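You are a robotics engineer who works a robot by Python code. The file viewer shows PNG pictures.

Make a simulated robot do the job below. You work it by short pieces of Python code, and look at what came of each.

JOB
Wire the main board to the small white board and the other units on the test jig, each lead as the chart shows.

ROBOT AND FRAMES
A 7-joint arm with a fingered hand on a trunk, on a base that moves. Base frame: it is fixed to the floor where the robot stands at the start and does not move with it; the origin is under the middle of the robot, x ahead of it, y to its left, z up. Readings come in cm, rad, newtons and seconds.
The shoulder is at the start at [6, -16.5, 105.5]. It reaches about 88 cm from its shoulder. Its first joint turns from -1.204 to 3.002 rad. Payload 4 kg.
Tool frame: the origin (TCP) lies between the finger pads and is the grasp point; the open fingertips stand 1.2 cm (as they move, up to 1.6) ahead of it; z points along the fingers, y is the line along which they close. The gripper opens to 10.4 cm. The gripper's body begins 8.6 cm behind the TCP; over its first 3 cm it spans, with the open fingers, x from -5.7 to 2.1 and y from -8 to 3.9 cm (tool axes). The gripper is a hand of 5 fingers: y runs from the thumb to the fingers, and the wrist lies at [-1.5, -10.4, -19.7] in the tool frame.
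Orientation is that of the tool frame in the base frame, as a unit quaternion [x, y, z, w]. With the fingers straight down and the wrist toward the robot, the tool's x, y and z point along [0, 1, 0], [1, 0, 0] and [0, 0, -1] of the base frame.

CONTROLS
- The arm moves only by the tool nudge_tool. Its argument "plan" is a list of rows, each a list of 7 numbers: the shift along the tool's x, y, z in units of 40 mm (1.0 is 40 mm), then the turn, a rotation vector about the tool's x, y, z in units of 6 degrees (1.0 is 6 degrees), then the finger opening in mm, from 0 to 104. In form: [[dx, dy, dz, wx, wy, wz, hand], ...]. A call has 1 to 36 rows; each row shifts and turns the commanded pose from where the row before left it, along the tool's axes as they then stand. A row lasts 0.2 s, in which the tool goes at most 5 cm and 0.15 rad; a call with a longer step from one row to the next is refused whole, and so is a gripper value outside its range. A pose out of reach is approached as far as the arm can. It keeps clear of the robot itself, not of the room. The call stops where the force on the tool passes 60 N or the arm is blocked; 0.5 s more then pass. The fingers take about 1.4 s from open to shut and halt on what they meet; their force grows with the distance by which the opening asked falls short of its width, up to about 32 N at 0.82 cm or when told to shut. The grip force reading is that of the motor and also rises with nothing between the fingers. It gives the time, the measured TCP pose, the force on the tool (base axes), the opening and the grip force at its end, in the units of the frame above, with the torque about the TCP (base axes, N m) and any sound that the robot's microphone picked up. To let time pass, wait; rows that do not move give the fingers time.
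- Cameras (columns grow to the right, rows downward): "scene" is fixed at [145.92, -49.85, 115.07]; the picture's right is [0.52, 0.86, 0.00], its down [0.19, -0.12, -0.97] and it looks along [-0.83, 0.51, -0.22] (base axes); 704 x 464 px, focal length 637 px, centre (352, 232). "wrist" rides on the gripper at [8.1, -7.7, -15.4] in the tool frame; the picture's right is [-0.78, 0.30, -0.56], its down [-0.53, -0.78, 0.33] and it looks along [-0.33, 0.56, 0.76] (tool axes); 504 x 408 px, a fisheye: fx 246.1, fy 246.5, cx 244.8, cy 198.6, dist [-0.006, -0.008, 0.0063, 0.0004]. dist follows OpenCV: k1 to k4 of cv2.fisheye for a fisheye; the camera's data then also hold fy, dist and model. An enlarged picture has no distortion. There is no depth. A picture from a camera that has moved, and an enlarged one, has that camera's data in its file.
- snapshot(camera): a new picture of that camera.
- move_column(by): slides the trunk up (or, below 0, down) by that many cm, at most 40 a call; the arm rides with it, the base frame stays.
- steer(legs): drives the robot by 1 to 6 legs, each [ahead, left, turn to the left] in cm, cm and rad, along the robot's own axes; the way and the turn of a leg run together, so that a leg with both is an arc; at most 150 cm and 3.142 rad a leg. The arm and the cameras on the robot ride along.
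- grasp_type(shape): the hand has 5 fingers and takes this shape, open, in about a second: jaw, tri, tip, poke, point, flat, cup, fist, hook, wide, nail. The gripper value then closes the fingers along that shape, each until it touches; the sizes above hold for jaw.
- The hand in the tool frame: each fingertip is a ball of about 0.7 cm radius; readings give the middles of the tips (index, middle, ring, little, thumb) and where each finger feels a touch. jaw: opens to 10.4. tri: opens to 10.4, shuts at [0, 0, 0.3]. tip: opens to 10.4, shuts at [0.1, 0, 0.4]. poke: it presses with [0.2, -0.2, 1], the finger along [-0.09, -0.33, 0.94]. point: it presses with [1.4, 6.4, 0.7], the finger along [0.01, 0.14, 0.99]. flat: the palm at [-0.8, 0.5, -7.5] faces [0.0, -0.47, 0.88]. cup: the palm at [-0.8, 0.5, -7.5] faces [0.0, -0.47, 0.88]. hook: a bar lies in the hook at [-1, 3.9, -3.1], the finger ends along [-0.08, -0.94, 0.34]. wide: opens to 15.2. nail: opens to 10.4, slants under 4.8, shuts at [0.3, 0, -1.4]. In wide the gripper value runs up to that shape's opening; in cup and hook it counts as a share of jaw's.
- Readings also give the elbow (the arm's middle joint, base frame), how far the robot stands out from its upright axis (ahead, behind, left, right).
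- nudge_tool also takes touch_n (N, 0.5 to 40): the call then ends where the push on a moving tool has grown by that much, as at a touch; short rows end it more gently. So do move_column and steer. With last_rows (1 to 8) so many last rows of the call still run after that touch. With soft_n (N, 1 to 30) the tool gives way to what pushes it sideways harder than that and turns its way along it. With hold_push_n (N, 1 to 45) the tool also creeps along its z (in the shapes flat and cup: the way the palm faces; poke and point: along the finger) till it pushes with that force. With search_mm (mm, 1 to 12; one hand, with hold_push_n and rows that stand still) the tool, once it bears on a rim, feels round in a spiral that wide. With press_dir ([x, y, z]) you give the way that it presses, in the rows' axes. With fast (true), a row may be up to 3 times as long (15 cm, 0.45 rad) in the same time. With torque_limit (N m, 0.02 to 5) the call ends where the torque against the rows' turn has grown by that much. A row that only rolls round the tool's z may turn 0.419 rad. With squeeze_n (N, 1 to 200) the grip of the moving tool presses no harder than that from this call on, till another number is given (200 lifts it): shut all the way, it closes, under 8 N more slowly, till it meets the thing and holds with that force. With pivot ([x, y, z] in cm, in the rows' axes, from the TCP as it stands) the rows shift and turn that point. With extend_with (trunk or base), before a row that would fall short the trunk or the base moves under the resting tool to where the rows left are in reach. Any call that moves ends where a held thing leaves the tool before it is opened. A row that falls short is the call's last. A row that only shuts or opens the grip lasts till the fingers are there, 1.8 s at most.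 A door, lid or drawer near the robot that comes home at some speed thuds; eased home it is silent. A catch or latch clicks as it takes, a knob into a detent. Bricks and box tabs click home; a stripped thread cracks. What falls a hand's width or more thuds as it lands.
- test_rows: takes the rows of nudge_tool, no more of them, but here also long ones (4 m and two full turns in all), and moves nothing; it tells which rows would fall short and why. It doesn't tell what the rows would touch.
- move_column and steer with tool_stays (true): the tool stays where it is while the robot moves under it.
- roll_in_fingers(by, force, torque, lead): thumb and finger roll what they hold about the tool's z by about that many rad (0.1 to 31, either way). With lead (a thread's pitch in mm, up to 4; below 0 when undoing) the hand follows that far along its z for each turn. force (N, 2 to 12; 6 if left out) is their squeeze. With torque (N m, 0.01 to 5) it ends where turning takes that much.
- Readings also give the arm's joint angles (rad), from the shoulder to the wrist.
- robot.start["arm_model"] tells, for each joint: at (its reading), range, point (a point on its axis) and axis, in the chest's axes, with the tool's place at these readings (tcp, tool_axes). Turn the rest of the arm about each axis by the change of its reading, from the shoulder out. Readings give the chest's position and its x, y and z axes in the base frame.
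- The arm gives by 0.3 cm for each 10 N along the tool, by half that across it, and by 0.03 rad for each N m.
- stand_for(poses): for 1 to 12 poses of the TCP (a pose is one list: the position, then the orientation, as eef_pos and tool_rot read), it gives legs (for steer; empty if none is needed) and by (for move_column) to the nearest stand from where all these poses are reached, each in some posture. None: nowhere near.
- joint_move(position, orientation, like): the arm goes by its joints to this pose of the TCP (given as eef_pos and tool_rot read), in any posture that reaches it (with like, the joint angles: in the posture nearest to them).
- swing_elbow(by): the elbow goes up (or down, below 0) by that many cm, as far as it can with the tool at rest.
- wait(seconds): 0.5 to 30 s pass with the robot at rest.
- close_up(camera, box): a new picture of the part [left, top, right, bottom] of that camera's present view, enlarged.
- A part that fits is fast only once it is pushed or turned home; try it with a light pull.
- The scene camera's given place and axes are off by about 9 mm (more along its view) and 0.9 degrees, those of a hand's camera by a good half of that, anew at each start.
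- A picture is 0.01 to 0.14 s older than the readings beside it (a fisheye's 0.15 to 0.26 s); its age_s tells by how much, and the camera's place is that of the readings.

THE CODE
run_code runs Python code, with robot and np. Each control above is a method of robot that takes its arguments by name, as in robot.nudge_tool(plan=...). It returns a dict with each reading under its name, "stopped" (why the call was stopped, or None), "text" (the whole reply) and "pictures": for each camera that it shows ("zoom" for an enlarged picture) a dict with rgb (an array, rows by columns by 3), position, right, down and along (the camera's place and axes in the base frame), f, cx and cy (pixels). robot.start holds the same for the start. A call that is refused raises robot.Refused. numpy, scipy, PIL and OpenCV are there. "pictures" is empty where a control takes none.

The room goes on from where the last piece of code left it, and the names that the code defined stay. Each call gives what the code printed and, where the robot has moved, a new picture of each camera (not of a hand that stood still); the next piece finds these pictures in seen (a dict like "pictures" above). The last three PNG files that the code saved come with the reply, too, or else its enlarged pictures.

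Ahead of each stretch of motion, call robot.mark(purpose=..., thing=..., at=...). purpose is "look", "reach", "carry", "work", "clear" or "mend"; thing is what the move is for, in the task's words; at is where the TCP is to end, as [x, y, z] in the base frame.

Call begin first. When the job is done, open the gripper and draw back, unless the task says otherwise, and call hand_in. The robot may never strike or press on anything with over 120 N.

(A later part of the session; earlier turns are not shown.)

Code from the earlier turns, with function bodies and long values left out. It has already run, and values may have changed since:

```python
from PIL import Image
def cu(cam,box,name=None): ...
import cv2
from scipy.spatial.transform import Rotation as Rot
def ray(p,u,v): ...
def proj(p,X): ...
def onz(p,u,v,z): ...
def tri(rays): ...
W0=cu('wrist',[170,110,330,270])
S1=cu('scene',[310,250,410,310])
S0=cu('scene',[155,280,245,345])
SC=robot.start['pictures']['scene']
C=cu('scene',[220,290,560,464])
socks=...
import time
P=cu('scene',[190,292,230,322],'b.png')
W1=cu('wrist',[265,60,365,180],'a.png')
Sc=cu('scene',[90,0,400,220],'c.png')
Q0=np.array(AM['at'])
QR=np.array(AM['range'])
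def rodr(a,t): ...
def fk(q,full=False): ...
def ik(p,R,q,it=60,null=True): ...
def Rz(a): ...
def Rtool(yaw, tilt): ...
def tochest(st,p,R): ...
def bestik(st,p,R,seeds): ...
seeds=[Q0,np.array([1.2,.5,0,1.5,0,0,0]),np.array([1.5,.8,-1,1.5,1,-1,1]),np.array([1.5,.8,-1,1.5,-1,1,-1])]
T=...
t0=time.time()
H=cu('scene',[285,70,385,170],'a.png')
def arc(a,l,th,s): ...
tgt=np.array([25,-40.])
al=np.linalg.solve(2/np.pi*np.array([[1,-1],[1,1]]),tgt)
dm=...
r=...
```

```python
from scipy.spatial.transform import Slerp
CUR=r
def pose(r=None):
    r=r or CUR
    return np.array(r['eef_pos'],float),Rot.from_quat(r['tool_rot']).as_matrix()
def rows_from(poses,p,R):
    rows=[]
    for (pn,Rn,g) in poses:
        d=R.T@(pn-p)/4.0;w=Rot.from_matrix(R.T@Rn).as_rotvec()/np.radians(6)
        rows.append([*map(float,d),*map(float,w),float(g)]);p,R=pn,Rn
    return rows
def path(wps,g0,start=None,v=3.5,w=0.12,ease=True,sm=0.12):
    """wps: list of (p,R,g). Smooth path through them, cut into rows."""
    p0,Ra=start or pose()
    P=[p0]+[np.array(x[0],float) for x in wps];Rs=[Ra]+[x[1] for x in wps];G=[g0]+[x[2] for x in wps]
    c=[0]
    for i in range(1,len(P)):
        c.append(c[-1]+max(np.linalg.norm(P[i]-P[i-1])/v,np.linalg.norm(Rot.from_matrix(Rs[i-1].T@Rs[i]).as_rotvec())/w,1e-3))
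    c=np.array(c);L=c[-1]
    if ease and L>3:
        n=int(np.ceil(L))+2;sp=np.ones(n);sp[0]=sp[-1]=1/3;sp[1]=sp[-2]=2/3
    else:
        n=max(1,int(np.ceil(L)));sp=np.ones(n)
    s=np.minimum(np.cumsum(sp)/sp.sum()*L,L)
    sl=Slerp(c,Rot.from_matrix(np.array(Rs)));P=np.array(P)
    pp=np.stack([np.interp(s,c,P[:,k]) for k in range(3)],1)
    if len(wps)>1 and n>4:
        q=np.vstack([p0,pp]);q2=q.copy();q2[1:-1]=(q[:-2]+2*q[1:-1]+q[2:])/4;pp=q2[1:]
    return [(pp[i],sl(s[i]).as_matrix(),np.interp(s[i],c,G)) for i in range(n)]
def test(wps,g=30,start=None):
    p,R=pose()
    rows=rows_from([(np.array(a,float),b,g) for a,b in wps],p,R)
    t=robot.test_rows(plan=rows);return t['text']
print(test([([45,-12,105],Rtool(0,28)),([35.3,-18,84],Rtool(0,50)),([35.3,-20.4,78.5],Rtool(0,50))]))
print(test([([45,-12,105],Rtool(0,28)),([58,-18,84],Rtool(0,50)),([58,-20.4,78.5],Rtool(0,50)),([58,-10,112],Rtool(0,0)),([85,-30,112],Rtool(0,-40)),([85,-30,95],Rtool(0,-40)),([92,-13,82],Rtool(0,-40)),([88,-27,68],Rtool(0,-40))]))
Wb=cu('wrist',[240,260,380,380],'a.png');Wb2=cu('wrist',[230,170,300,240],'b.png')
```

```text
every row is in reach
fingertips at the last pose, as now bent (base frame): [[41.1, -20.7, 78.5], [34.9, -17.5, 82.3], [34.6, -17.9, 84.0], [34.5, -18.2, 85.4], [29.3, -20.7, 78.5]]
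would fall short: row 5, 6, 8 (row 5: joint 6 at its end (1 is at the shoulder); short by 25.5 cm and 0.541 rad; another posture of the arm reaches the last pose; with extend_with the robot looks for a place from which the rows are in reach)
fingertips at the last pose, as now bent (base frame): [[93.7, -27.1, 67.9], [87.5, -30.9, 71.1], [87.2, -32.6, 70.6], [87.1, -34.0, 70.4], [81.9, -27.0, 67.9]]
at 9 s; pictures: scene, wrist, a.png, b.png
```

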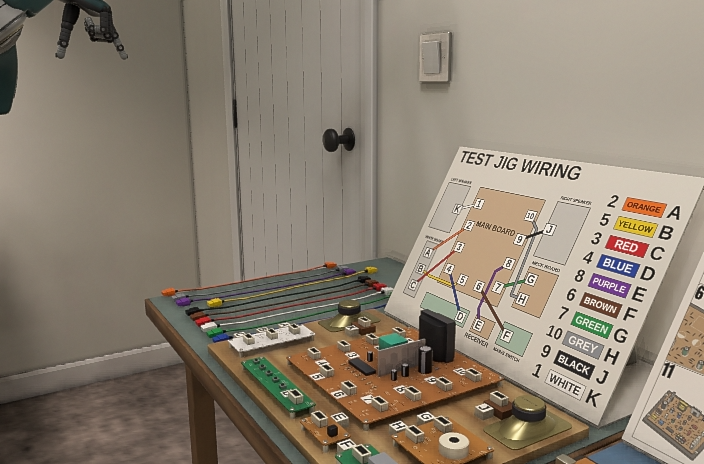

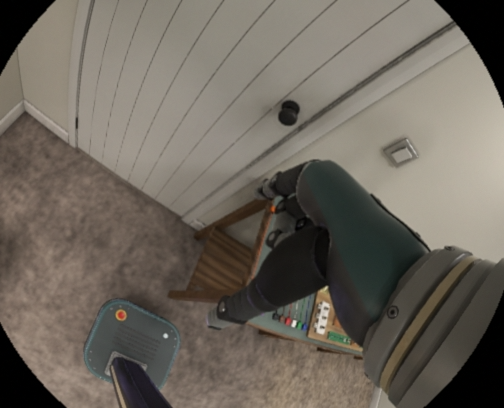

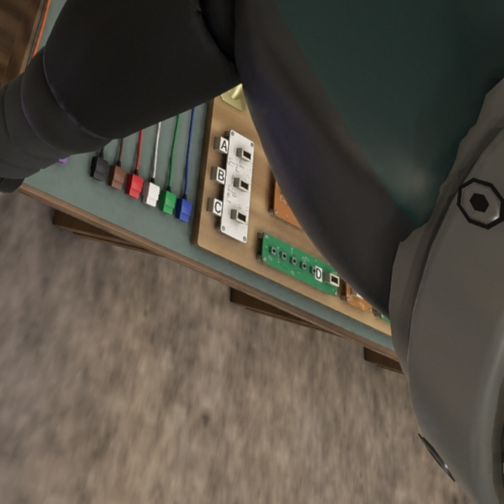

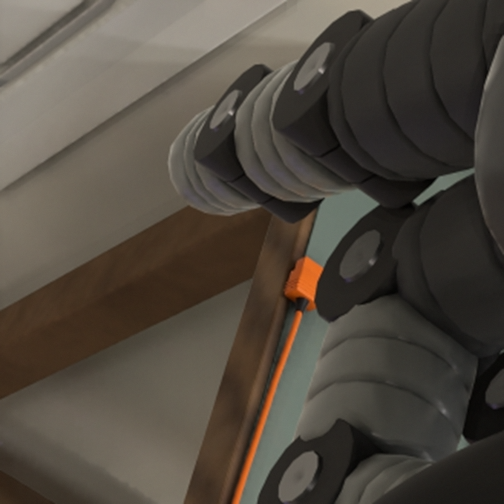

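```python
def t1(wps):
    s=test(wps);return s.split('\n')[0][:170]
pre=[([45,-12,105],Rtool(0,28)),([39,-18,84],Rtool(0,50)),([39,-20.4,78.5],Rtool(0,50))]
end=[([92,-13,90],Rtool(0,-40)),([92,-13,82],Rtool(0,-40))]
for name,mid in {
 'a':[([39,-10,95],Rtool(0,20)),([39,-5,113],Rtool(0,0)),([55,-30,113],Rtool(0,0)),([85,-32,113],Rtool(0,0)),([85,-32,100],Rtool(0,-20))],
 'b':[([39,-10,95],Rtool(0,20)),([39,-5,113],Rtool(0,0)),([70,-15,118],Rtool(0,0)),([88,-30,113],Rtool(0,0)),([88,-30,100],Rtool(0,-20))],
 'c':[([39,-10,95],Rtool(0,20)),([39,-5,113],Rtool(0,20)),([60,-28,113],Rtool(0,20)),([88,-30,113],Rtool(0,20)),([88,-30,100],Rtool(0,0))],
 'd':[([39,-10,95],Rtool(30,20)),([39,-5,113],Rtool(60,0)),([60,-28,113],Rtool(60,0)),([88,-30,113],Rtool(30,0)),([88,-30,100],Rtool(0,-20))],
 'e':[([39,-10,95],Rtool(0,0)),([70,-10,95],Rtool(0,-40))],
 'f':[([45,-15,92],Rtool(0,30)),([75,-15,95],Rtool(0,0))],
 }.items():
    print(name,t1(pre+mid+end))
```

```text
a would fall short: row 6, 7, 8, 9, 10 (row 6: joint 4 at its end (1 is at the shoulder); short by 10.4 cm and 0.0 rad; another posture of the arm reaches the last pose; wi
b would fall short: row 6, 7, 8, 9 (row 6: joint 3, 6 at its end (1 is at the shoulder); short by 4.7 cm and 0.0 rad; another posture of the arm reaches the last pose; with
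c would fall short: row 6, 7, 8, 9, 10 (row 6: joint 3, 6 at its end (1 is at the shoulder); short by 6.2 cm and 0.0 rad; another posture of the arm reaches the last pose; 
d would fall short: row 6, 7 (row 6: joint 4 at its end (1 is at the shoulder); short by 20.6 cm and 0.0 rad; another posture of the arm reaches the last pose; with extend_
e would fall short: row 7 (row 7: joint 3, 7 at its end (1 is at the shoulder); short by 4.2 cm and 0.0 rad; another posture of the arm reaches the last pose; with extend_w
f would fall short: row 7 (row 7: joint 3, 7 at its end (1 is at the shoulder); short by 4.1 cm and 0.0 rad; another posture of the arm reaches the last pose; with extend_w
at 9 s; pictures: scene, wrist
```

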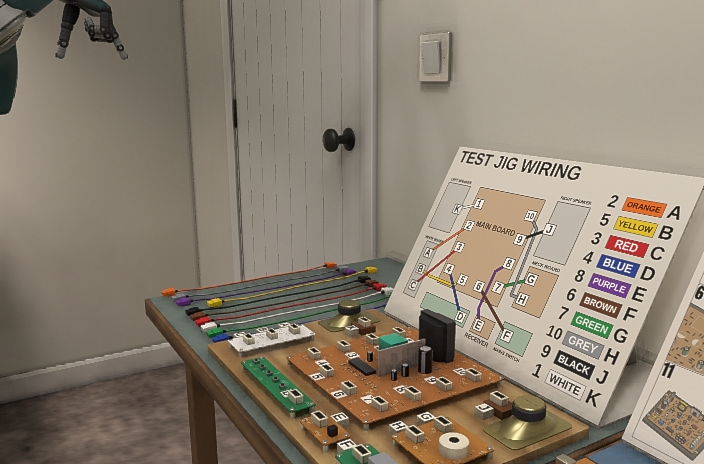

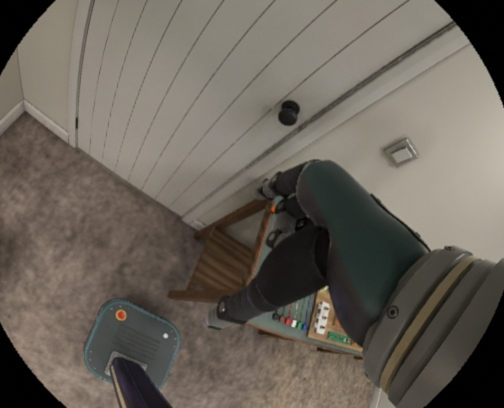

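```python
p,Rz0,ps0,ax0=fk(np.zeros(7),True);print(p,Rz0,ps0,ax0,sep='\n')
```

```text
[  2.45 -15.   -88.05]
[[ 0.   0.8 -0.6]
 [ 1.  -0.  -0. ]
 [-0.  -0.6 -0.8]]
[[  5.82  -9.47   0.  ]
 [  5.83 -16.47  -0.  ]
 [  5.84 -16.47 -10.2 ]
 [  7.88 -16.48 -34.  ]
 [  5.9  -16.48 -44.25]
 [  5.94 -16.49 -66.01]
 [  5.95 -16.5  -71.51]]
[[ 0. -1.  0.]
 [-1.  0. -0.]
 [ 0. -0. -1.]
 [ 0. -1.  0.]
 [ 0. -0. -1.]
 [ 0. -1.  0.]
 [ 0. -0. -1.]]
at 9 s; pictures: none, as the robot has not moved
```

```python
import warnings;warnings.filterwarnings('ignore')
SH=np.array([5.83,-16.47,0]);WT=Rz0.T@(np.array([5.94,-16.49,-66.01])-p)
PSI=np.radians(np.arange(0,360,10))
def allik(pc,Rc,PSI=PSI):
    w=pc+Rc@WT-SH;d=np.linalg.norm(w)
    e=np.array([2.05,0,-34.]);f=np.array([-1.95,0,-32.01])
    g=np.linspace(0.15,2.9,200);dd=[np.linalg.norm(e+np.array([f[0]*np.cos(a)-f[2]*np.sin(a),0,f[0]*np.sin(a)+f[2]*np.cos(a)])) for a in (g if not hasattr(allik,'dd') else [])]
    if dd:allik.dd=np.array(dd)
    if d>allik.dd[0] or d<allik.dd[-1]:return None
    q4=np.interp(d,allik.dd[::-1],g[::-1]);R4=rodr(np.array([0,-1.,0]),q4)
    w0=e+R4@f;a0=w0/np.linalg.norm(w0);b0=e-a0*(e@a0);b0/=np.linalg.norm(b0);F0=np.stack([a0,b0,np.cross(a0,b0)],1)
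    a=w/d;dn=np.array([0,0,-1.]);b=dn-a*(dn@a);b/=np.linalg.norm(b);c=np.cross(b,a)  # psi 0: elbow down, 90: elbow out to the right
    B=np.cos(PSI)[:,None]*b+np.sin(PSI)[:,None]*c
    F=np.stack([np.tile(a,(len(PSI),1)),B,np.cross(a,B)],2);Rs=F@F0.T
    E=-Rot.from_matrix(Rs).as_euler('YXZ');E2=np.stack([E[:,0]+np.pi,np.pi-E[:,1],E[:,2]+np.pi],1)
    Rw=np.swapaxes(Rs@R4,1,2)@Rc@Rz0.T
    Wv=-Rot.from_matrix(Rw).as_euler('ZYZ');W2_=np.stack([Wv[:,0]+np.pi,-Wv[:,1],Wv[:,2]+np.pi],1)
    out=np.zeros((2,2,len(PSI),7))
    for i,s in enumerate((E,E2)):
        for j,ww in enumerate((Wv,W2_)):
            out[i,j]=np.c_[s,np.full(len(PSI),q4),ww]
    mid=QR.mean(1);out=(out-mid+np.pi)%(2*np.pi)-np.pi+mid
    m=np.minimum(out-QR[:,0],QR[:,1]-out).min(-1)
    el=SH+Rs@e
    return out,m,el
o,m,el=allik(*fk(Q0));i=np.unravel_index(np.argmin(np.abs(o-Q0).sum(-1)),m.shape);print(i,o[i])
def show(st,T):
    print('stand',st)
    for k,(pp,RR) in T.items():
        a=allik(*tochest(st,pp,RR))
        if a is None:print('%6s'%k,'out');continue
        m=a[1].max(0)
        print('%6s'%k,*[''.join('.' if x<0 else str(min(9,int(x*10))) for x in m[j][:27]) for j in range(2)],sep=' | ')
T={'P1or':([35,-20.4,78.5],Rtool(0,50)),'P1bl':([60,-20.4,78.5],Rtool(0,50)),'lift':([42,-5,113],Rtool(0,0)),'out':([88,-30,113],Rtool(0,-10)),'I1K':([70,-2,82],Rtool(0,-40)),'I1C':([67,-19,82],Rtool(0,-40)),'I1J':([98,-1,82],Rtool(0,-40)),'I1F':([99,-21,82],Rtool(0,-40)),
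'P3':([50,5,78.5],Rtool(0,-40)),'P2':([50,0,78.5],Rtool(180,50)),'BackA':([67,-12,82],Rtool(0,50)),'H':([90,-27,68],Rtool(0,-35))}
for st in [(24.4,-51.7,89.5,125),(24.4,-51.7,89.5,140),(10,-50,90,125),(15,-50,60,125),(10,-40,30,125),(10,-10,0,115)]:show(st,T)
```

```text
(np.int64(0), np.int64(0), np.int64(12)) [ 2.22 -0.11 -1.37  2.08  1.68 -1.74  2.2 ]
stand (24.4, -51.7, 89.5, 125)
  P1or | ..........0121............. | ..........0121.............
  P1bl | ...........1220.........0.. | ...........1220........00..
  lift | ...........0121............ | ...........0121............
   out | ....01233322110....12455555 | ....01233322110....12455555
   I1K | 45677775421..0.........0110 | 00.........................
   I1C | 023333333310.01..........01 | ......000000.............00
   I1J | 66666666666652.1.......0124 | ..001122333321.........0121
   I1F | 889987665432000........0012 | 12334444431..10........0000
    P3 | 356654320..011............. | 333210.....011.............
    P2 | 45667777640.430........0121 | 456799999999630........0121
 BackA | 0.........00120..........11 | 0.........00120.......01211
     H | 566677665530.0245630....... | .0133320..0233333320.......
stand (24.4, -51.7, 89.5, 140)
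  P1or | .....000112220............. | .....000112220.............
  P1bl | 2211111112234320.........11 | 2210...112234320.......1221
  lift | ..........01110............ | ..........02310............
   out | 222334322333333330034555555 | ...012222333333331..2345555
   I1K | 4567754310..0121........122 | 222221100...............122
   I1C | 1234565320..01242.........0 | ..1233333322110...........0
   I1J out
   I1F | 33333332..13333333331...... | 333333333333333333331......
    P3 | 3443210....0120.......00... | 3454310.....010.......00...
    P2 | 0111100..0.025420.......023 | 55678899999986420.......010
 BackA out
     H out
stand (10, -50, 90, 125)
  P1or | ..........0121............. | ..........0121.............
  P1bl | 210......001231..........02 | 210......001231........0232
  lift | ...........1210............ | ...........1210............
   out | 222334554443332221.12456899 | ..0234554443332221002445554
   I1K | 6678999975320.0........0234 | ...........................
   I1C | 344565443210..0241......012 | 0000..........0000.........
   I1J out
   I1F out
    P3 | 45678754210..00........010. | 22110........00........01..
    P2 | 33344433210..030.......0121 | 3456789999999730.......0121
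 BackA | 2211111111223320..........1 | 22110...11223320.......1245
     H out
stand (15, -50, 60, 125)
  P1or | ...........010............. | ...........010.............
  P1bl | 00.......001210............ | 00.......001210............
  lift | ...........123320.......... | ...........123320..........
   out | 11112334546653210...1243332 | ...02334546653210..0.233332
   I1K | 4567898754310.0.......00... | .............00............
   I1C | 356666666420...........00.. | ...........................
   I1J out
   I1F | 222222222221..020......0122 | ...000000....0120......0122
    P3 | 23456643210..0............. | 23210......011.............
    P2 | 34444444320..10.......000.. | 456778999986420.......000..
 BackA out
     H | 5555555555.555531.......013 | ...01234555555531.......0..
stand (10, -40, 30, 125)
  P1or | ...........0............... | ...........0...............
  P1bl | 11110000111221............. | 11110...111221.............
  lift | ..........02332210......... | ..........02332210.........
   out | 33344556787420.......011100 | ...12456787420.......011100
   I1K | 2345566776431.............. | ...........000.............
   I1C | 4567888886420.............. | ...........................
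   I1J out
   I1F out
    P3 | 123344443210............... | 1210........00.............
    P2 | 2222222210...00............ | 233445555555310............
 BackA out
     H out
stand (10, -10, 0, 115)
  P1or | ............0.............. | ............0..............
  P1bl | 232100...001210............ | ..0100...001210............
  lift | ..........0222210.......... | ..........0222210..........
   out | 555555555555320.......13222 | ....000000000.........12222
   I1K | 345678899865300............ | 112233333321...............
   I1C | 45777777777520............. | 012345677763.0.............
   I1J out
   I1F out
    P3 | 444444444431............... | ...........................
    P2 | ..023433210................ | ..0234567864310............
 BackA | 112100000112321............ | .0010...0112321............
     H out
at 9 s; pictures: none, as the robot has not moved
```

```python
TA={'P1or':([35,-20.4,78.5],Rtool(0,50)),'P1bl':([60,-20.4,78.5],Rtool(0,50)),'lift':([45,-8,112],Rtool(0,0)),'out':([88,-30,112],Rtool(0,-10)),'I1K':([70,-2,82],Rtool(0,-40)),'I1C':([67,-19,82],Rtool(0,-40)),'I1J':([98,-1,82],Rtool(0,-40)),'I1F':([99,-21,82],Rtool(0,-40)),'H':([90,-27,68],Rtool(0,-35))}
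TB={'P4or':([35,-20.4,78.5],Rtool(180,-40)),'P4bl':([60,-20.4,78.5],Rtool(180,-40)),'lift':([45,-8,112],Rtool(180,0)),'out':([88,-30,112],Rtool(180,10)),'I2K':([70,-2,82],Rtool(180,50)),'I2C':([67,-19,82],Rtool(180,50)),'I2J':([98,-1,82],Rtool(180,50)),'I2F':([99,-21,82],Rtool(180,50)),'H':([90,-27,68],Rtool(180,45))}
def baseok(x,y,h):
    for c in [(38,-23),(45,-23),(38,-16),(96,-23),(103,-23),(115,-23),(38,20),(x,28)]:
        q=np.abs(Rz(-np.radians(h))[:2,:2]@(np.array(c)-[x,y]))-24
        if np.linalg.norm(np.maximum(q,0))<2:return False
    return y<-45 or x<14
def score(st,pp,RR):
    a=allik(*tochest(st,pp,RR))
    if a is None:return -1
    m=a[1].max((0,1))[:19]
    return np.minimum(np.minimum(m[:-2],m[1:-1]),m[2:]).max()
t0=time.time();res={'A':[],'B':[],'P1':[]}
for x in range(-20,111,10):
  for y in range(-80,1,10):
    for h in range(-30,181,30):
      if not baseok(x,y,h):continue
      for z in (110,125,140):
        st=(x,y,h,z)
        for n,TT in (('A',TA),('B',TB)):
            s=9
            for k,v in TT.items():
                s=min(s,score(st,*v))
                if n=='A' and k=='P1bl':res['P1'].append((round(float(s),2),st))
                if s<0:break
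            res[n].append((round(float(s),2),st))
for n in res:print(n,sorted(res[n],reverse=True)[:14])
print(time.time()-t0)
```

```text
A [(0.12, (30, -50, 90, 125)), (0.08, (20, -50, 90, 125)), (0.06, (30, -60, 90, 125)), (0.03, (20, -50, 60, 110)), (0.01, (40, -70, 120, 125)), (-0.0, (70, -50, 150, 125)), (-0.0, (40, -70, 180, 125)), (0.0, (20, -60, 120, 110)), (-0.0, (20, -70, 180, 125)), (-0.0, (10, -60, 90, 110)), (-0.0, (0, -30, 90, 125)), (-0.0, (0, -50, 120, 110)), (-0.0, (-10, -10, 30, 110)), (-0.0, (-10, -30, 150, 125))]
B [(0.46, (50, -60, 90, 125)), (0.27, (50, -50, 90, 125)), (0.24, (60, -70, 120, 125)), (0.17, (50, -70, 90, 110)), (0.13, (60, -70, 120, 110)), (0.12, (70, -70, 120, 110)), (0.12, (50, -70, 120, 110)), (0.11, (60, -60, 90, 125)), (0.11, (50, -60, 90, 110)), (0.11, (40, -50, 90, 110)), (0.06, (60, -50, 90, 125)), (0.05, (70, -80, 150, 110)), (0.04, (60, -60, 90, 110)), (0.03, (70, -60, 150, 140))]
P1 [(0.65, (0, -30, 120, 140)), (0.56, (30, -50, 150, 140)), (0.56, (10, -40, 150, 140)), (0.54, (0, -40, 120, 140)), (0.53, (-10, -10, 90, 140)), (0.51, (20, -50, 150, 140)), (0.5, (60, -50, 180, 140)), (0.5, (-10, -10, 60, 140)), (0.5, (-10, -20, 90, 140)), (0.5, (-20, -40, 120, 110)), (0.49, (30, -60, 150, 140)), (0.48, (50, -60, 180, 140)), (0.48, (10, -30, 120, 140)), (0.48, (-10, -50, 120, 110))]
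4.844486474990845
at 9 s; pictures: none, as the robot has not moved
```

```python
H2=cu('scene',[30,0,150,80],'a.png')
p,R=pose()
tips=np.array(CUR['fingertips']);print(proj(H2,p+tips@R.T))
print(proj(H2,[p,p+R[:,0],p+R[:,1],p+R[:,2]]))
p0=np.array([26.1,17.49,100.75]);R0_=Rot.from_quat([0.706,0.708,0,-0.001]).as_matrix()
print(proj(H,p0+np.array([[-0.04,5.83,0.28],[-0.02,-5.85,0.15],[8.1,-7.7,-15.4]])@R0_.T))
print(proj(H,[p0,p0+R0_[:,0],p0+R0_[:,1],p0+R0_[:,2]]))
Image.fromarray(Sc['rgb'][100:260,440:620]).resize((720,640),Image.BICUBIC).save('b.png')
Image.fromarray(H['rgb'][150:430,210:460]).resize((625,700),Image.BICUBIC).save('c.png')
```

```text
[[556.13 347.24]
 [359.83 189.16]
 [356.9  160.9 ]
 [358.54 135.77]
 [189.36 335.6 ]]
[[379.95 335.79]
 [374.93 336.88]
 [410.78 336.56]
 [382.44 365.95]]
[[397.77 411.65]
 [273.76 385.64]
 [398.45  53.52]]
[[334.21 393.52]
 [352.91 392.32]
 [344.91 395.49]
 [334.37 415.09]]
at 9 s; pictures: a.png, b.png, c.png
```

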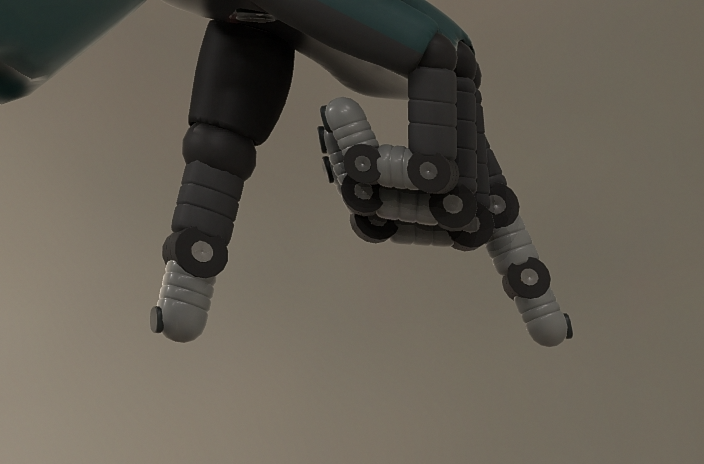

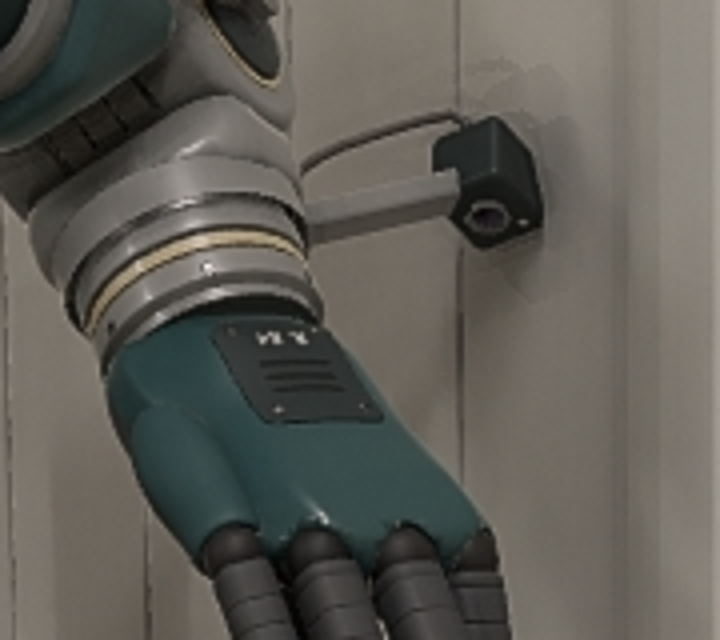

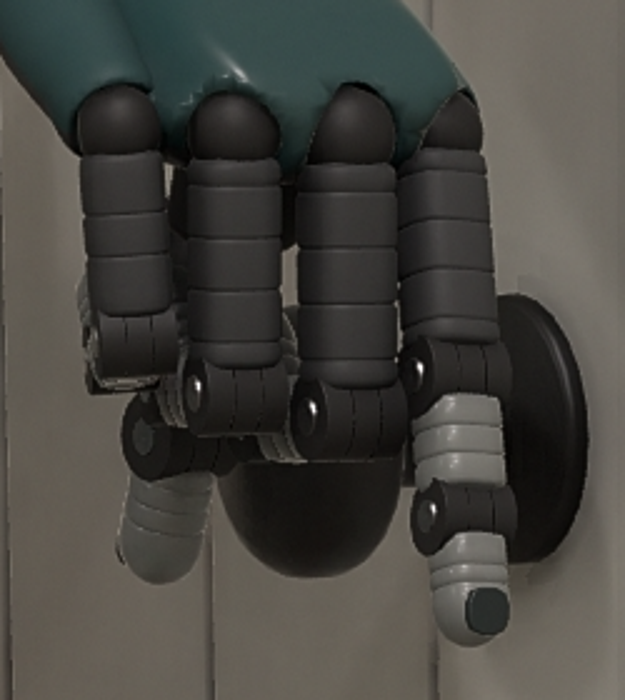

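```python
TB.update({'P2':([50,-2,78.5],Rtool(180,50)),'BackA':([67,-12,82],Rtool(180,-40)),'Hlow':([80,-27,58],Rtool(180,50)),'Hmid':([66,-27,64],Rtool(180,50))})
res=[]
for x in range(40,66,4):
  for y in range(-72,-48,4):
    for h in (80,90,100,110):
      if not baseok(x,y,h):continue
      for z in (115,120,125,130):
        st=(x,y,h,z);s=9
        for k,v in TB.items():
            if k in('Hlow','Hmid'):continue
            s=min(s,score(st,*v))
            if s<0.1:break
        res.append((round(float(s),2),st))
print(sorted(res,reverse=True)[:20])
for st in [(50,-60,90,125),(48,-60,90,120),(52,-56,90,125)]:show(st,TB)
```

```text
[(0.42, (44, -52, 80, 125)), (0.41, (52, -60, 90, 125)), (0.41, (48, -52, 80, 130)), (0.4, (56, -64, 100, 125)), (0.39, (48, -56, 90, 125)), (0.39, (48, -56, 80, 125)), (0.38, (48, -52, 90, 130)), (0.38, (48, -52, 80, 125)), (0.37, (52, -56, 90, 130)), (0.36, (52, -56, 90, 125)), (0.36, (52, -60, 100, 130)), (0.36, (52, -64, 100, 125)), (0.35, (48, -60, 90, 120)), (0.34, (56, -68, 110, 120)), (0.34, (52, -52, 80, 125)), (0.34, (52, -64, 100, 120)), (0.34, (48, -52, 90, 125)), (0.34, (48, -60, 100, 125)), (0.33, (64, -68, 110, 120)), (0.33, (60, -68, 110, 120))]
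stand (50, -60, 90, 125)
  P4or | 123344444431............... | 12334444444421.............
  P4bl | ...01234565320........000.. | ...012345676420.......000..
  lift | ..012456786530............. | ..0123333456421............
   out | .....01345421.....0...011.. | .....01345543210..0234321..
   I2K | 45789999982241.........110. | 45789999999741.........110.
   I2C | 23444444444441..........0.. | 2344444444.441..........0..
   I2J | 11222211100............0000 | 4555555555555542.......0133
   I2F | 01233322110...0........0110 | 012345676655579........0110
     H | .001111100.....242........0 | 234567776667799952........0
    P2 | 34678899986421............. | 34454431..2321.............
 BackA | ...00112233320........02110 | ...001122334431.......02110
  Hlow | 0.......011..0246420....... | 34456678889999997420.......
  Hmid | 00111110..1698531........00 | 12345667789998531........0.
stand (48, -60, 90, 120)
  P4or | 122345566531............... | 122344555654310............
  P4bl | ....0134565320........00... | ....01345666420.......00...
  lift | ...02345776420............. | ...023334456421............
   out | .....01234310.....00...00.. | .....01234543210..0123210..
   I2K | 46788888885.30........01100 | 46788888888630........01100
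   I2C | 2333333333333...........0.. | 2333333333333...........0..
   I2J | 22333322210............000. | 4455666666666520.......1233
   I2F | 01234433210....2210..00110. | 0123456654321094210..00110.
     H | 01222222110....13........01 | 12345676555556993........01
    P2 | 35678888886421............. | 344444420..121.............
 BackA | .....011233320........0110. | .....0112334421.......0110.
  Hlow | ..........00..24631........ | 3445677777789999631........
  Hmid | 112233332..477630.........0 | 12345555667777630.........0
stand (52, -56, 90, 125)
  P4or | 123344555431............... | 12334455544421.............
  P4bl | ..012345675420........0.... | ..0123456785310.......0....
  lift | ..012456777531............. | ..01222222344310...........
   out | .....013333210....0..01210. | .....01333332100..01233210.
   I2K | 45688888886741.........00.. | 45688888888741.........00..
   I2C | 23333333333331..........0.. | 2333333330.331..........0..
   I2J | 23333332210...00.......0221 | 3456778999999630.......0232
   I2F | .1233332210....20......010. | .1234565543210.40......010.
     H | .001111100..0..1440........ | 1234566655555689840........
    P2 | 35678888885420............. | 3333210..01220.............
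 BackA | ....0123345320........02110 | ....01233455420.......02110
  Hlow | 00......0120..146631....... | 23345567777889998631.......
  Hmid | ..00000..016997420........0 | 012355556789997420.........
at 9 s; pictures: none, as the robot has not moved
```

```python
def stand(r=None):
    r=r or CUR;c=r['chest position'];a=np.array(r['chest axes'])
    return (c[0],c[1],np.degrees(np.arctan2(a[0][1],a[0][0])),c[2])
def brief(r):
    print('t',r['t'],'pos',r['eef_pos'],'rot',r['tool_rot'],'F',r['wrist_force'],'T',r['wrist_torque'],'gap',r['finger_gap'],'grip',r['grip_force'],'stopped',r['stopped'])
    known=('t:','eef_pos','tool_rot','wrist_force','wrist_torque','finger_gap','grip_force','shape','fingertips:','joint angles','elbow','trunk travel','robot x','stands out','chest ')
    ex=[l for l in r['text'].split('\n') if not l.startswith(known)]
    if ex:print('   ',ex)
robot.mark(purpose='reach',thing='purple lead',at=[43,-19,95])
CUR=robot.steer(legs=[[-7.0,-25.8,0.012]]);brief(CUR);print(stand())
pt=np.array([44,-19,96.]);Rt=Rtool(180,-30)
o,m,el=allik(*tochest(stand(),pt,Rt));i=int(np.argmax(m[:,1,9]));ql=o[i,1,9];print(ql,m[i,1,9])
if not CUR['stopped']:
    CUR=robot.joint_move(position=pt.tolist(),orientation=Rot.from_matrix(Rt).as_quat().tolist(),like=ql.tolist());brief(CUR);print(CUR['joint angles'],CUR['elbow'])
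```

```text
t 11.5 pos [32.53, -32.99, 120.7] rot [-0.003, 1.0, -0.002, -0.001] F [-0.1, -0.3, -0.6] T [0.0, 0.0, -0.02] gap 10.36 grip 0.0 stopped None
(50.12, -58.87, np.float64(90.26355872680313), 125.3)
[ 1.35  0.53 -1.65  1.62 -0.98  1.07  2.59] 0.416776603768394
t 16.4 pos [44.21, -18.92, 95.98] rot [-0.682, 0.684, -0.183, -0.183] F [0.8, -0.5, 0.4] T [-0.04, 0.01, -0.01] gap 10.36 grip 0.0 stopped None
[1.62, 0.473, -2.021, 1.635, -0.639, 0.873, 2.386] [80.22, -21.75, 125.67]
at 16 s; pictures: scene, wrist
```

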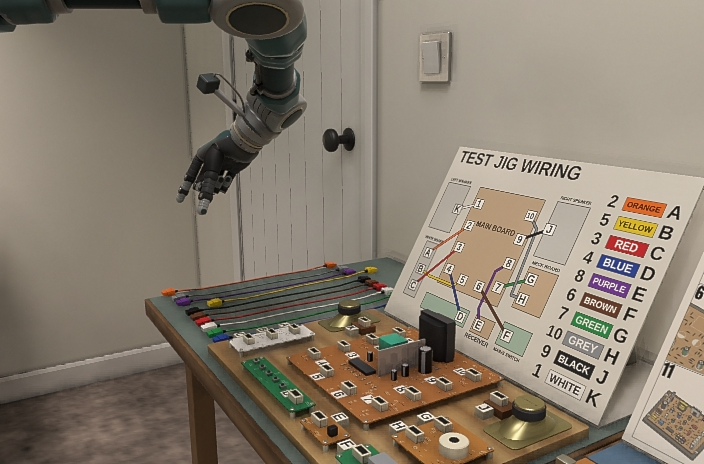

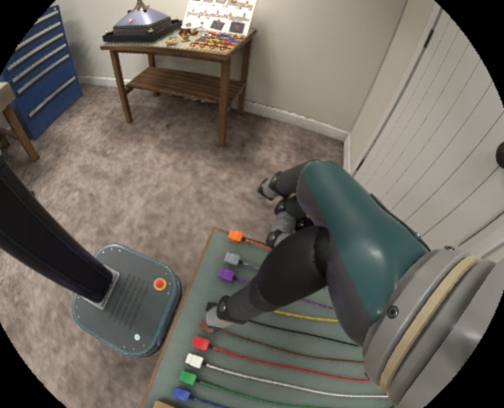

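```python
Wc1=cu('wrist',[200,215,280,295],'a.png')
Wc2=cu('wrist',[150,325,233,408],'b.png')
H3=cu('scene',[150,130,270,220],'c.png')
for q in (Wc1,Wc2):print({a:np.round(b,4).tolist() for a,b in q.items() if a!='rgb'})
print(CUR['fingertips']);R3=CUR
```

```text
{'position': [51.84, -18.24, 113.33], 'right': [-0.2936, 0.9511, 0.0962], 'down': [0.777, 0.2961, -0.5555], 'along': [-0.5569, -0.0884, -0.8259], 'f': 1436.4, 'cx': 282.3, 'cy': -96.2, 'age_s': 0.157}
{'position': [51.84, -18.24, 113.33], 'right': [-0.2936, 0.9511, 0.0962], 'down': [0.777, 0.2961, -0.5555], 'along': [-0.5569, -0.0884, -0.8259], 'f': 740.6, 'cx': 480.6, 'cy': -418.5, 'age_s': 0.157}
[[-0.02, 5.8, 0.24], [-0.93, -0.41, -4.73], [-2.52, -0.69, -5.51], [-3.71, -0.77, -6.21], [-0.05, -6.03, 0.15]]
at 16 s; pictures: a.png, b.png, c.png
```

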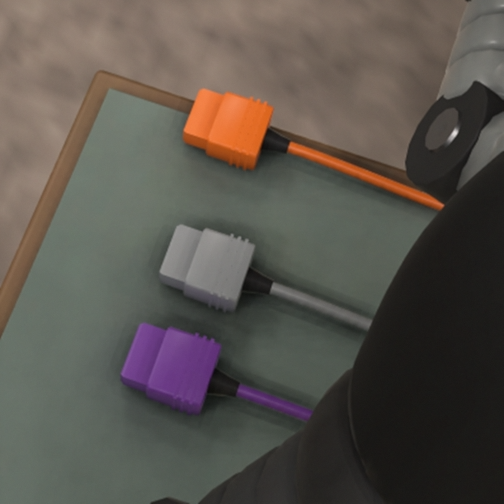

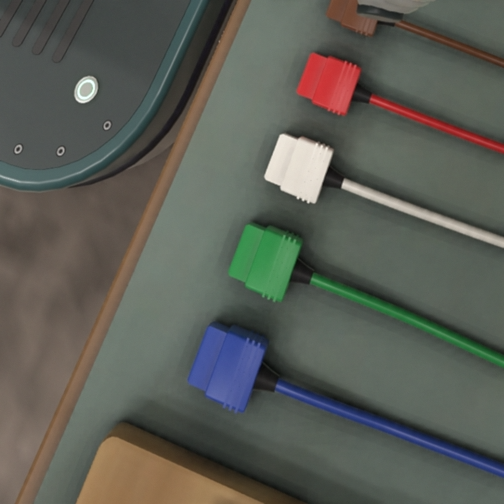

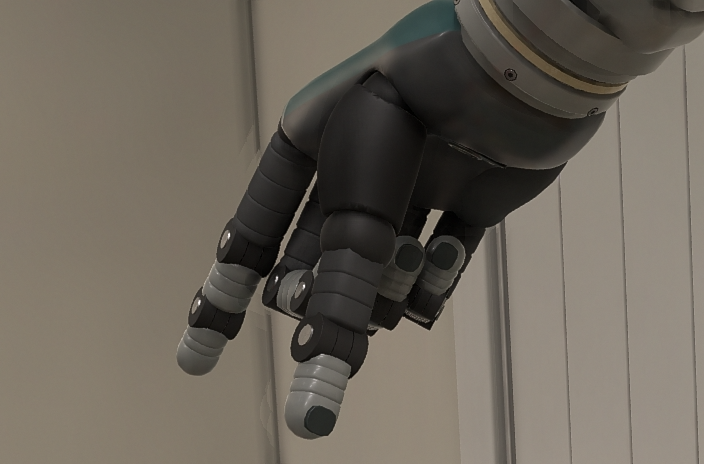

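```python
from scipy import ndimage as ndi
from scipy.optimize import least_squares
def darkcentre(P,u,v,rad=60,thr=None):
    g=P['rgb'].astype(float).mean(2);g=ndi.gaussian_filter(g,0.5)
    u0,v0=int(round(u)),int(round(v));sl=(slice(max(0,v0-rad),v0+rad),slice(max(0,u0-rad),u0+rad))
    s=g[sl];lo=g[v0,u0];t=thr or lo+0.4*(np.percentile(s,95)-lo)
    lab,_=ndi.label(s<t);m=lab==lab[v0-sl[0].start,u0-sl[1].start]
    yy,xx=np.nonzero(m);return xx.mean()+sl[1].start,yy.mean()+sl[0].start,m.sum()
SOC={}
for k,(u,v) in socks.items():
    X=onz(C,u,v,81);uu,vv=proj(SC,X)[0]
    l=min(max(uu-58.5,0),704-117);t=min(max(vv-38.5,0),464-77)
    P_=robot.close_up(camera='scene',box=[float(l),float(t),float(l+117),float(t+77)])['pictures']['zoom']
    a,b=proj(P_,X)[0];c=darkcentre(P_,a,b);SOC[k]=(P_,c[0],c[1]);print(k,np.round([a,b]),np.round(c,1))
im=[]
for k in SOC:
    P_,a,b=SOC[k];I=cv2.copyMakeBorder(P_['rgb'],80,80,80,80,0);I=I[int(b):int(b)+160,int(a):int(a)+160].copy();cv2.putText(I,k,(2,16),0,.6,(255,0,0),2);cv2.circle(I,(80,80),1,(0,255,0),-1);im.append(I)
Image.fromarray(np.vstack([np.hstack(im[i:i+5]) for i in range(0,20,5)])).save('a.png')
Image.fromarray(W1['rgb'][180:480,130:390]).resize((780,900),Image.BICUBIC).save('b.png')
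Image.fromarray(Wb['rgb'][110:320,80:380]).resize((900,630),Image.BICUBIC).save('c.png')
```

```text
A [352. 232.] [353.9 229.6 658. ]
B [352. 232.] [355.2 227.2 701. ]
C [352. 232.] [354.3 226.  742. ]
4 [352. 232.] [357.1 224.8 873. ]
5 [352. 232.] [ 355.9  222.6 1057. ]
6 [352. 232.] [ 357.3  226.2 1264. ]
7 [352. 232.] [ 352.4  228.5 1480. ]
8 [352. 232.] [ 350.8  231.4 1340. ]
9 [352. 232.] [ 352.3  229.6 1220. ]
10 [352. 232.] [ 351.9  225.1 1114. ]
D [352. 232.] [ 354.   226.8 1375. ]
E [352. 232.] [ 351.8  223.1 1683. ]
F [352. 383.] [ 353.8  378.7 2271. ]
G [352. 232.] [ 354.6  228.6 1785. ]
H [352. 266.] [ 353.5  260.3 1938. ]
J [352. 232.] [ 356.8  227.  1416. ]
1 [352. 232.] [356.8 228.4 667. ]
2 [352. 232.] [352.2 226.9 725. ]
3 [352. 232.] [353.6 225.  811. ]
K [352. 232.] [355.1 229.1 589. ]
at 16 s; pictures: a.png, b.png, c.png
```

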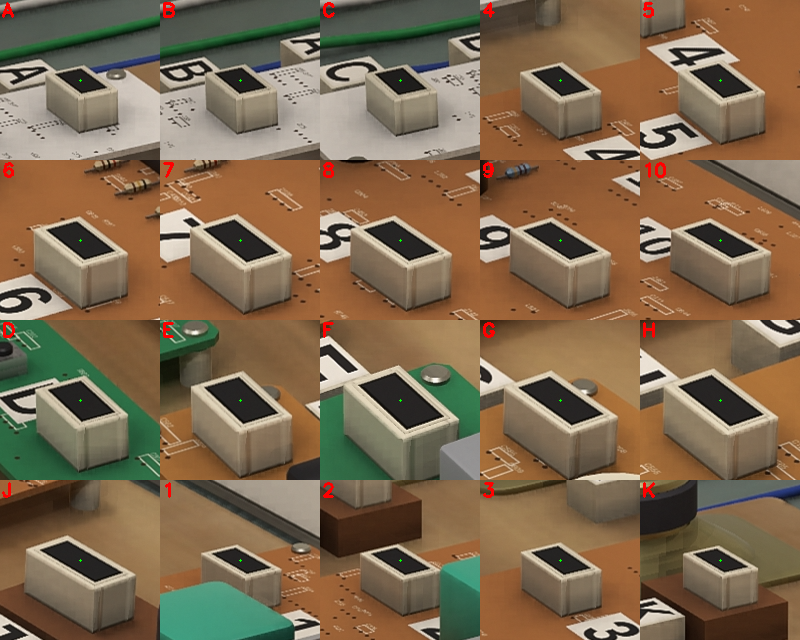

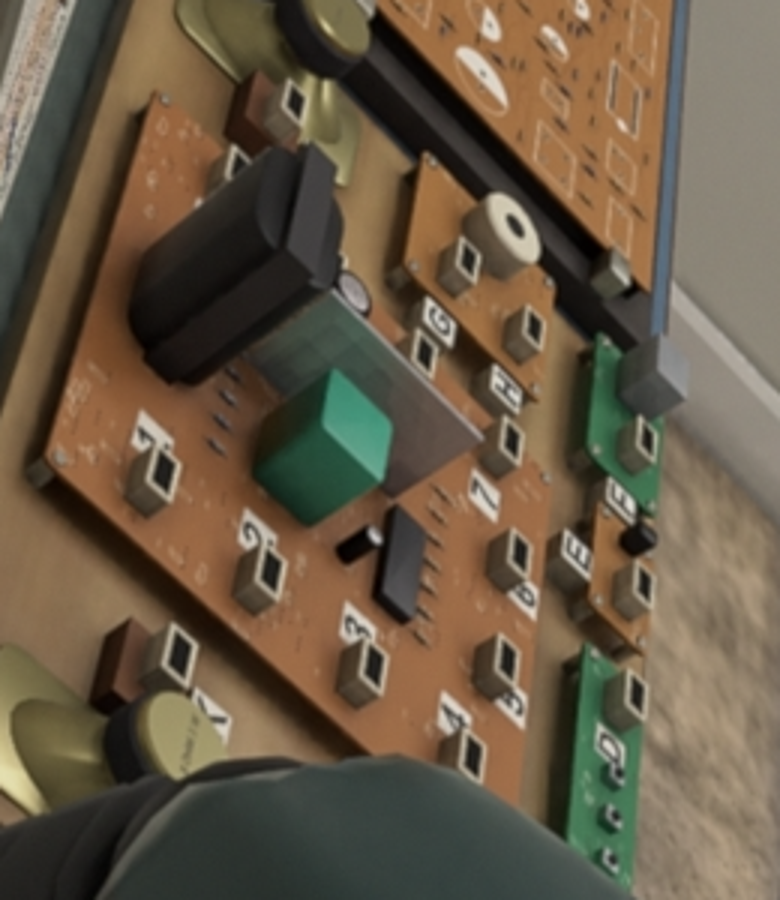

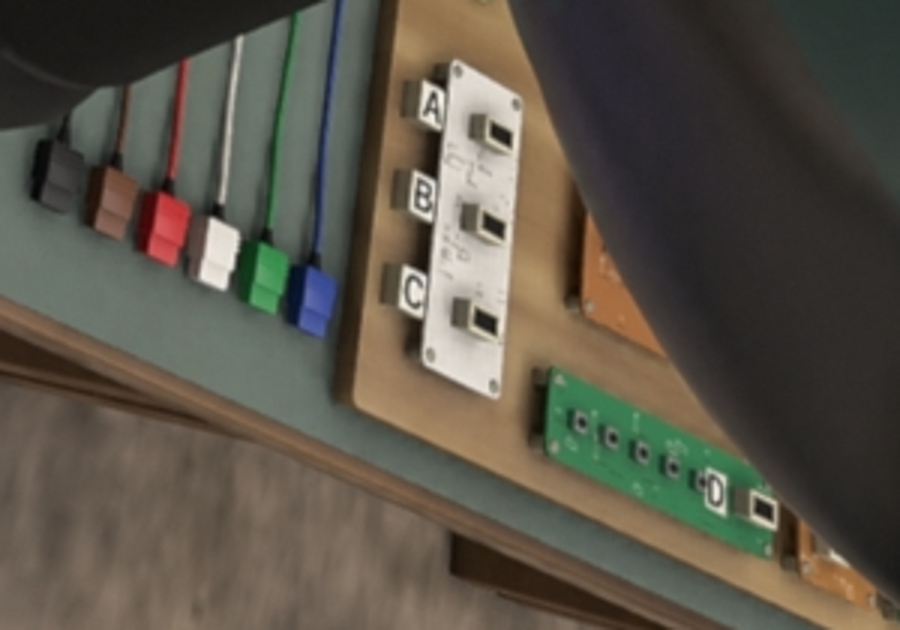

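```python
def iswrist(P): return abs(P['position'][0]-145.92)>0.01
def corr(P,d):
    A=np.stack([P['right'],P['down'],P['along']],1);U,_,Vt=np.linalg.svd(A);A=U@Vt
    A2=A@Rot.from_rotvec(d[3:6]).as_matrix();Q=dict(P)
    Q['position']=np.array(P['position'])+A@d[:3]+(d[6:9] if len(d)>6 else 0);Q['right'],Q['down'],Q['along']=A2.T;return Q
OBS=[] # (name,P,u,v,sigma)
for k,(P_,a,b) in SOC.items():OBS.append(('s'+k,P_,a,b,1.0))
for k,(a,b) in {'1':(165,477),'2':(268,574),'3':(373,668),'4':(473,756),'5':(508,663),'6':(520,555),'7':(512,440),'8':(426,353),'J':(294,103),'G':(467,261),'H':(533,329),'F':(646,437),'E':(643,586),'D':(636,694),'K':(180,653)}.items():OBS.append(('s'+k,W1,130+(a+.5)/3-.5,180+(b+.5)/3-.5,0.6))
for k,(a,b) in {'A':(498,136),'B':(491,226),'C':(485,322),'D':(763,511)}.items():OBS.append(('s'+k,Wb,80+(a+.5)/3-.5,110+(b+.5)/3-.5,0.6))
for P_,pre,dd,sg in [(Wc1,'f',{'orange':(288,147),'grey':(272,287),'purple':(238,391)},1.5),(Wc2,'f',{'red':(371,99),'white':(342,184),'green':(312,278),'blue':(277,386)},1.5),
  (S0,'f',{'orange':(197,77),'grey':(270,115),'purple':(304,146),'yellow':(525,151),'brown':(413,248),'red':(453,285),'white':(494,324),'green':(539,365),'blue':(584,406)},2),
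  (S1,'r',{'orange':(95,134),'grey':(183,163),'purple':(231,187),'yellow':(385,172),'red':(440,291),'white':(498,320)},2),
  (W0,'r',{'orange':(169,413),'grey':(182,353),'purple':(193,319),'yellow':(148,272),'red':(245,203),'white':(253,176)},1.5)]:
    for k,(a,b) in dd.items():OBS.append((pre+k,P_,a,b,sg))
FIX=[]
def addtips(P_,r,uv,sg=2.5):
    p,R=pose(r);t=np.array(r['fingertips'])
    for i,x in zip((0,4),uv):
        if x is not None:FIX.append((p+R@t[i],P_,x[0],x[1],sg))
addtips(H,{'eef_pos':[26.1,17.49,100.75],'tool_rot':[0.706,0.708,0,-0.001],'fingertips':[[-0.04,5.83,0.28],0,0,0,0][:1]*4+[[-0.02,-5.85,0.15]]},[(398,392),(274,366)])
addtips(H2,{'eef_pos':[7.21,-25.59,120.62],'tool_rot':[0.004,1.0,-0.002,0],'fingertips':R3['fingertips']},[(547,326),(184,319)],3)
addtips(H3,R3,[(197,355),(312,412)],3)
DS=np.zeros(6);DW=np.zeros(6);PTS={}
def ba(verbose=True):
    global DS,DW,PTS,ZS,ZP
    names=sorted({o[0] for o in OBS});ix={n:i for i,n in enumerate(names)}
    X0=[]
    for n in names:
        if n in PTS:X0.append(PTS[n])
        else:
            o=[o for o in OBS if o[0]==n][0];X0.append(onz(o[1],o[2],o[3],81 if n[0]=='s' else 78))
    cams={}
    for o in OBS+FIX:cams.setdefault(id(o[1]),o[1])
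    # pictures from one robot pose share one small pose error
    keys=sorted({tuple(np.round(P['position'],2)) for P in cams.values() if iswrist(P)});kx={k:i for i,k in enumerate(keys)}
    def unpack(x):return x[:6],x[6:12],x[12],x[13],x[14:14+6*len(keys)].reshape(-1,6),x[14+6*len(keys):].reshape(-1,3)
    def f(x):
        ds,dw,zs,zp,E,X=unpack(x);cc={}
        for i,P in cams.items():
            cc[i]=corr(P,dw+E[kx[tuple(np.round(P['position'],2))]]) if iswrist(P) else corr(P,ds)
        r=[(proj(cc[id(P)],X[ix[n]])[0]-[u,v])/s for n,P,u,v,s in OBS]+[(proj(cc[id(P)],Xf)[0]-[u,v])/s for Xf,P,u,v,s in FIX]
        pr=[ds[:3]/0.7,ds[3:]/0.012,dw[:3]/0.4,dw[3:]/0.007,(E[:,:3]/0.05).ravel(),(E[:,3:]/0.001).ravel()]
        pr.append([(X[ix[n],2]-zs)/0.02 for n in names if n[0]=='s' and n not in('sJ','sK')])
        pr.append([(X[ix['sJ'],2]-X[ix['sK'],2])/0.02,(X[ix['sJ'],2]-zs)/0.3])
        pr.append([(X[ix[n],2]-zp)/0.04 for n in names if n[0] in'fr'])
        return np.concatenate([np.concatenate(r)]+[np.ravel(a) for a in pr])
    s=least_squares(f,np.r_[DS,DW,81,78,np.zeros(6*len(keys)),np.ravel(X0)],loss='soft_l1',f_scale=2,x_scale='jac')
    DS,DW,ZS,ZP,E,X=unpack(s.x);PTS={n:X[ix[n]] for n in names}
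    sd=np.sqrt(np.diag(np.linalg.inv(s.jac.T@s.jac)))
    print('DS',DS[:3],np.degrees(DS[3:]),'DW',DW[:3],np.degrees(DW[3:]),'ZS',round(ZS,3),'ZP',round(ZP,3));print('sd',sd[:3],sd[6:9],np.degrees(sd[9:12]),sd[12:14])
    rr=s.fun[:2*(len(OBS)+len(FIX))].reshape(-1,2);print('rms',np.sqrt((rr**2).mean()).round(2),[(o[0] if isinstance(o[0],str) else 'tip',x.round(1)) for o,x in zip(OBS+FIX,rr) if np.abs(x).max()>2.5])
    if verbose:
        for n in names:print(n,PTS[n],end='; ')
ba()
def cal(P):return corr(P,DW if iswrist(P) else DS)
```

```text
DS [ 0.7  -0.23  0.4 ] [-0.45 -0.33  0.23] DW [-0.   -0.27 -0.73] [ 0.32 -0.06 -0.17] ZS 80.965 ZP 78.398
sd [0.28 0.16 0.24] [0.11 0.12 0.14] [0.11 0.11 0.13] [0.08 0.07]
rms 0.41 []
fblue [ 60.86 -18.93  78.4 ]; fbrown [ 49.99 -18.94  78.4 ]; fgreen [ 58.13 -18.93  78.39]; fgrey [ 39.11 -18.92  78.39]; forange [ 35.27 -19.66  78.4 ]; fpurple [ 41.87 -18.92  78.4 ]; fred [ 52.71 -18.93  78.4 ]; fwhite [ 55.44 -18.96  78.4 ]; fyellow [ 45.02 -14.48  78.4 ]; rgrey [39.14 11.02 78.4 ]; rorange [35.16 10.32 78.39]; rpurple [41.75 11.11 78.38]; rred [52.73 10.96 78.41]; rwhite [55.4  11.03 78.4 ]; ryellow [42.9  15.42 78.4 ]; s1 [76.67 -0.   80.97]; s10 [92.35 -0.   80.97]; s2 [76.62 -4.46 80.95]; s3 [76.65 -9.   80.96]; s4 [ 76.7  -13.54  80.97]; s5 [ 82.   -14.54  80.96]; s6 [ 87.34 -14.56  80.96]; s7 [ 92.38 -13.57  80.97]; s8 [92.39 -9.06 80.98]; s9 [92.36 -4.52 80.97]; sA [ 67.62 -12.01  80.97]; sB [ 67.62 -15.52  80.96]; sC [ 67.65 -19.04  80.97]; sD [ 86.05 -20.77  80.96]; sE [ 91.76 -20.78  80.96]; sF [ 99.62 -20.39  80.97]; sG [ 99.39 -10.36  80.96]; sH [ 99.4  -13.97  80.96]; sJ [98.41 -1.55 80.98]; sK [70.69 -1.99 80.99];
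at 16 s; pictures: none, as the robot has not moved
```

```python
PL=dict(W=1.7,T=0.9,L=1.4,nw=1.4,nt=0.62,nl=0.7,cl=0.55)
# plug frame: x width, y thickness, z toward the nose; origin in the middle of the body
def boxedges(lo,hi):
    c=np.array([[x,y,z] for x in(lo[0],hi[0]) for y in(lo[1],hi[1]) for z in(lo[2],hi[2])])
    return [(c[i],c[j]) for i in range(8) for j in range(i) if bin(i^j).count('1')==1]
def plugedges():
    a=PL;return boxedges([-a['W']/2,-a['T']/2,-a['L']/2],[a['W']/2,a['T']/2,a['L']/2])+boxedges([-a['nw']/2,-a['nt']/2,a['L']/2],[a['nw']/2,a['nt']/2,a['L']/2+a['nl']])+[(np.array([0,0,-a['L']/2]),np.array([0,0,-a['L']/2-a['cl']]))]
def crop(P,X,half,out=480):
    """resample the part of picture P around 3D point X (half: cm) into a new camera dict"""
    c=proj(P,X)[0];d=(np.array(X)-P['position'])@P['along'];h=half*P['f']/d;s=out/(2*h)
    M=np.array([[s,0,out/2-s*c[0]],[0,s,out/2-s*c[1]]]);Q=dict(P)
    Q['rgb']=cv2.warpAffine(P['rgb'],M,(out,out),flags=cv2.INTER_CUBIC);Q['f']=P['f']*s;Q['cx']=P['cx']*s+M[0,2];Q['cy']=P['cy']*s+M[1,2];Q.pop('fy',None);return Q
def draw(P,edges,p=np.zeros(3),R=np.eye(3),col=(0,255,255),I=None):
    I=P['rgb'].copy() if I is None else I
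    for a,b in edges:
        q=proj(P,[p+R@a,p+R@b])
        if np.abs(q).max()<1e4:cv2.line(I,tuple(int(x) for x in q[0]*16),tuple(int(x) for x in q[1]*16),col,1,cv2.LINE_AA,4)
    return I
def Rflat(h):
    # plug lying flat, nose heading h (deg)
    z=np.array([np.cos(np.radians(h)),np.sin(np.radians(h)),0]);y=np.array([0,0,1.]);return np.stack([np.cross(y,z),y,z],1)
def pc_from_cone(X,R):return X+R[:,2]*(PL['L']/2+PL['cl'])
ims=[]
for P_,n in [(Wc1,'fpurple'),(Wc2,'fgreen'),(P,'fyellow')]:
    R=Rflat(-90);c=pc_from_cone(PTS[n],R);Q=crop(cal(P_),c+[0,-.1,0],1.7);ims.append(draw(Q,plugedges(),c,R))
Image.fromarray(np.hstack(ims)).save('a.png')
SK=dict(ow=2.0,ot=1.2,h=1.0,iw=1.45,it=0.67)
def sockedges():
    a=SK;return boxedges([-a['ow']/2,-a['ot']/2,-a['h']],[a['ow']/2,a['ot']/2,0])+[e for e in boxedges([-a['iw']/2,-a['it']/2,-1],[a['iw']/2,a['it']/2,0]) if e[0][2]==0 and e[1][2]==0]
ims=[]
for P_,n in [(SOC['F'][0],'sF'),(SOC['7'][0],'s7'),(W1,'s2')]:
    Q=crop(cal(P_),PTS[n]-[0,0,.4],1.4);ims.append(draw(Q,sockedges(),PTS[n]))
Image.fromarray(np.hstack(ims)).save('b.png')
```

```text
at 16 s; pictures: a.png, b.png
```

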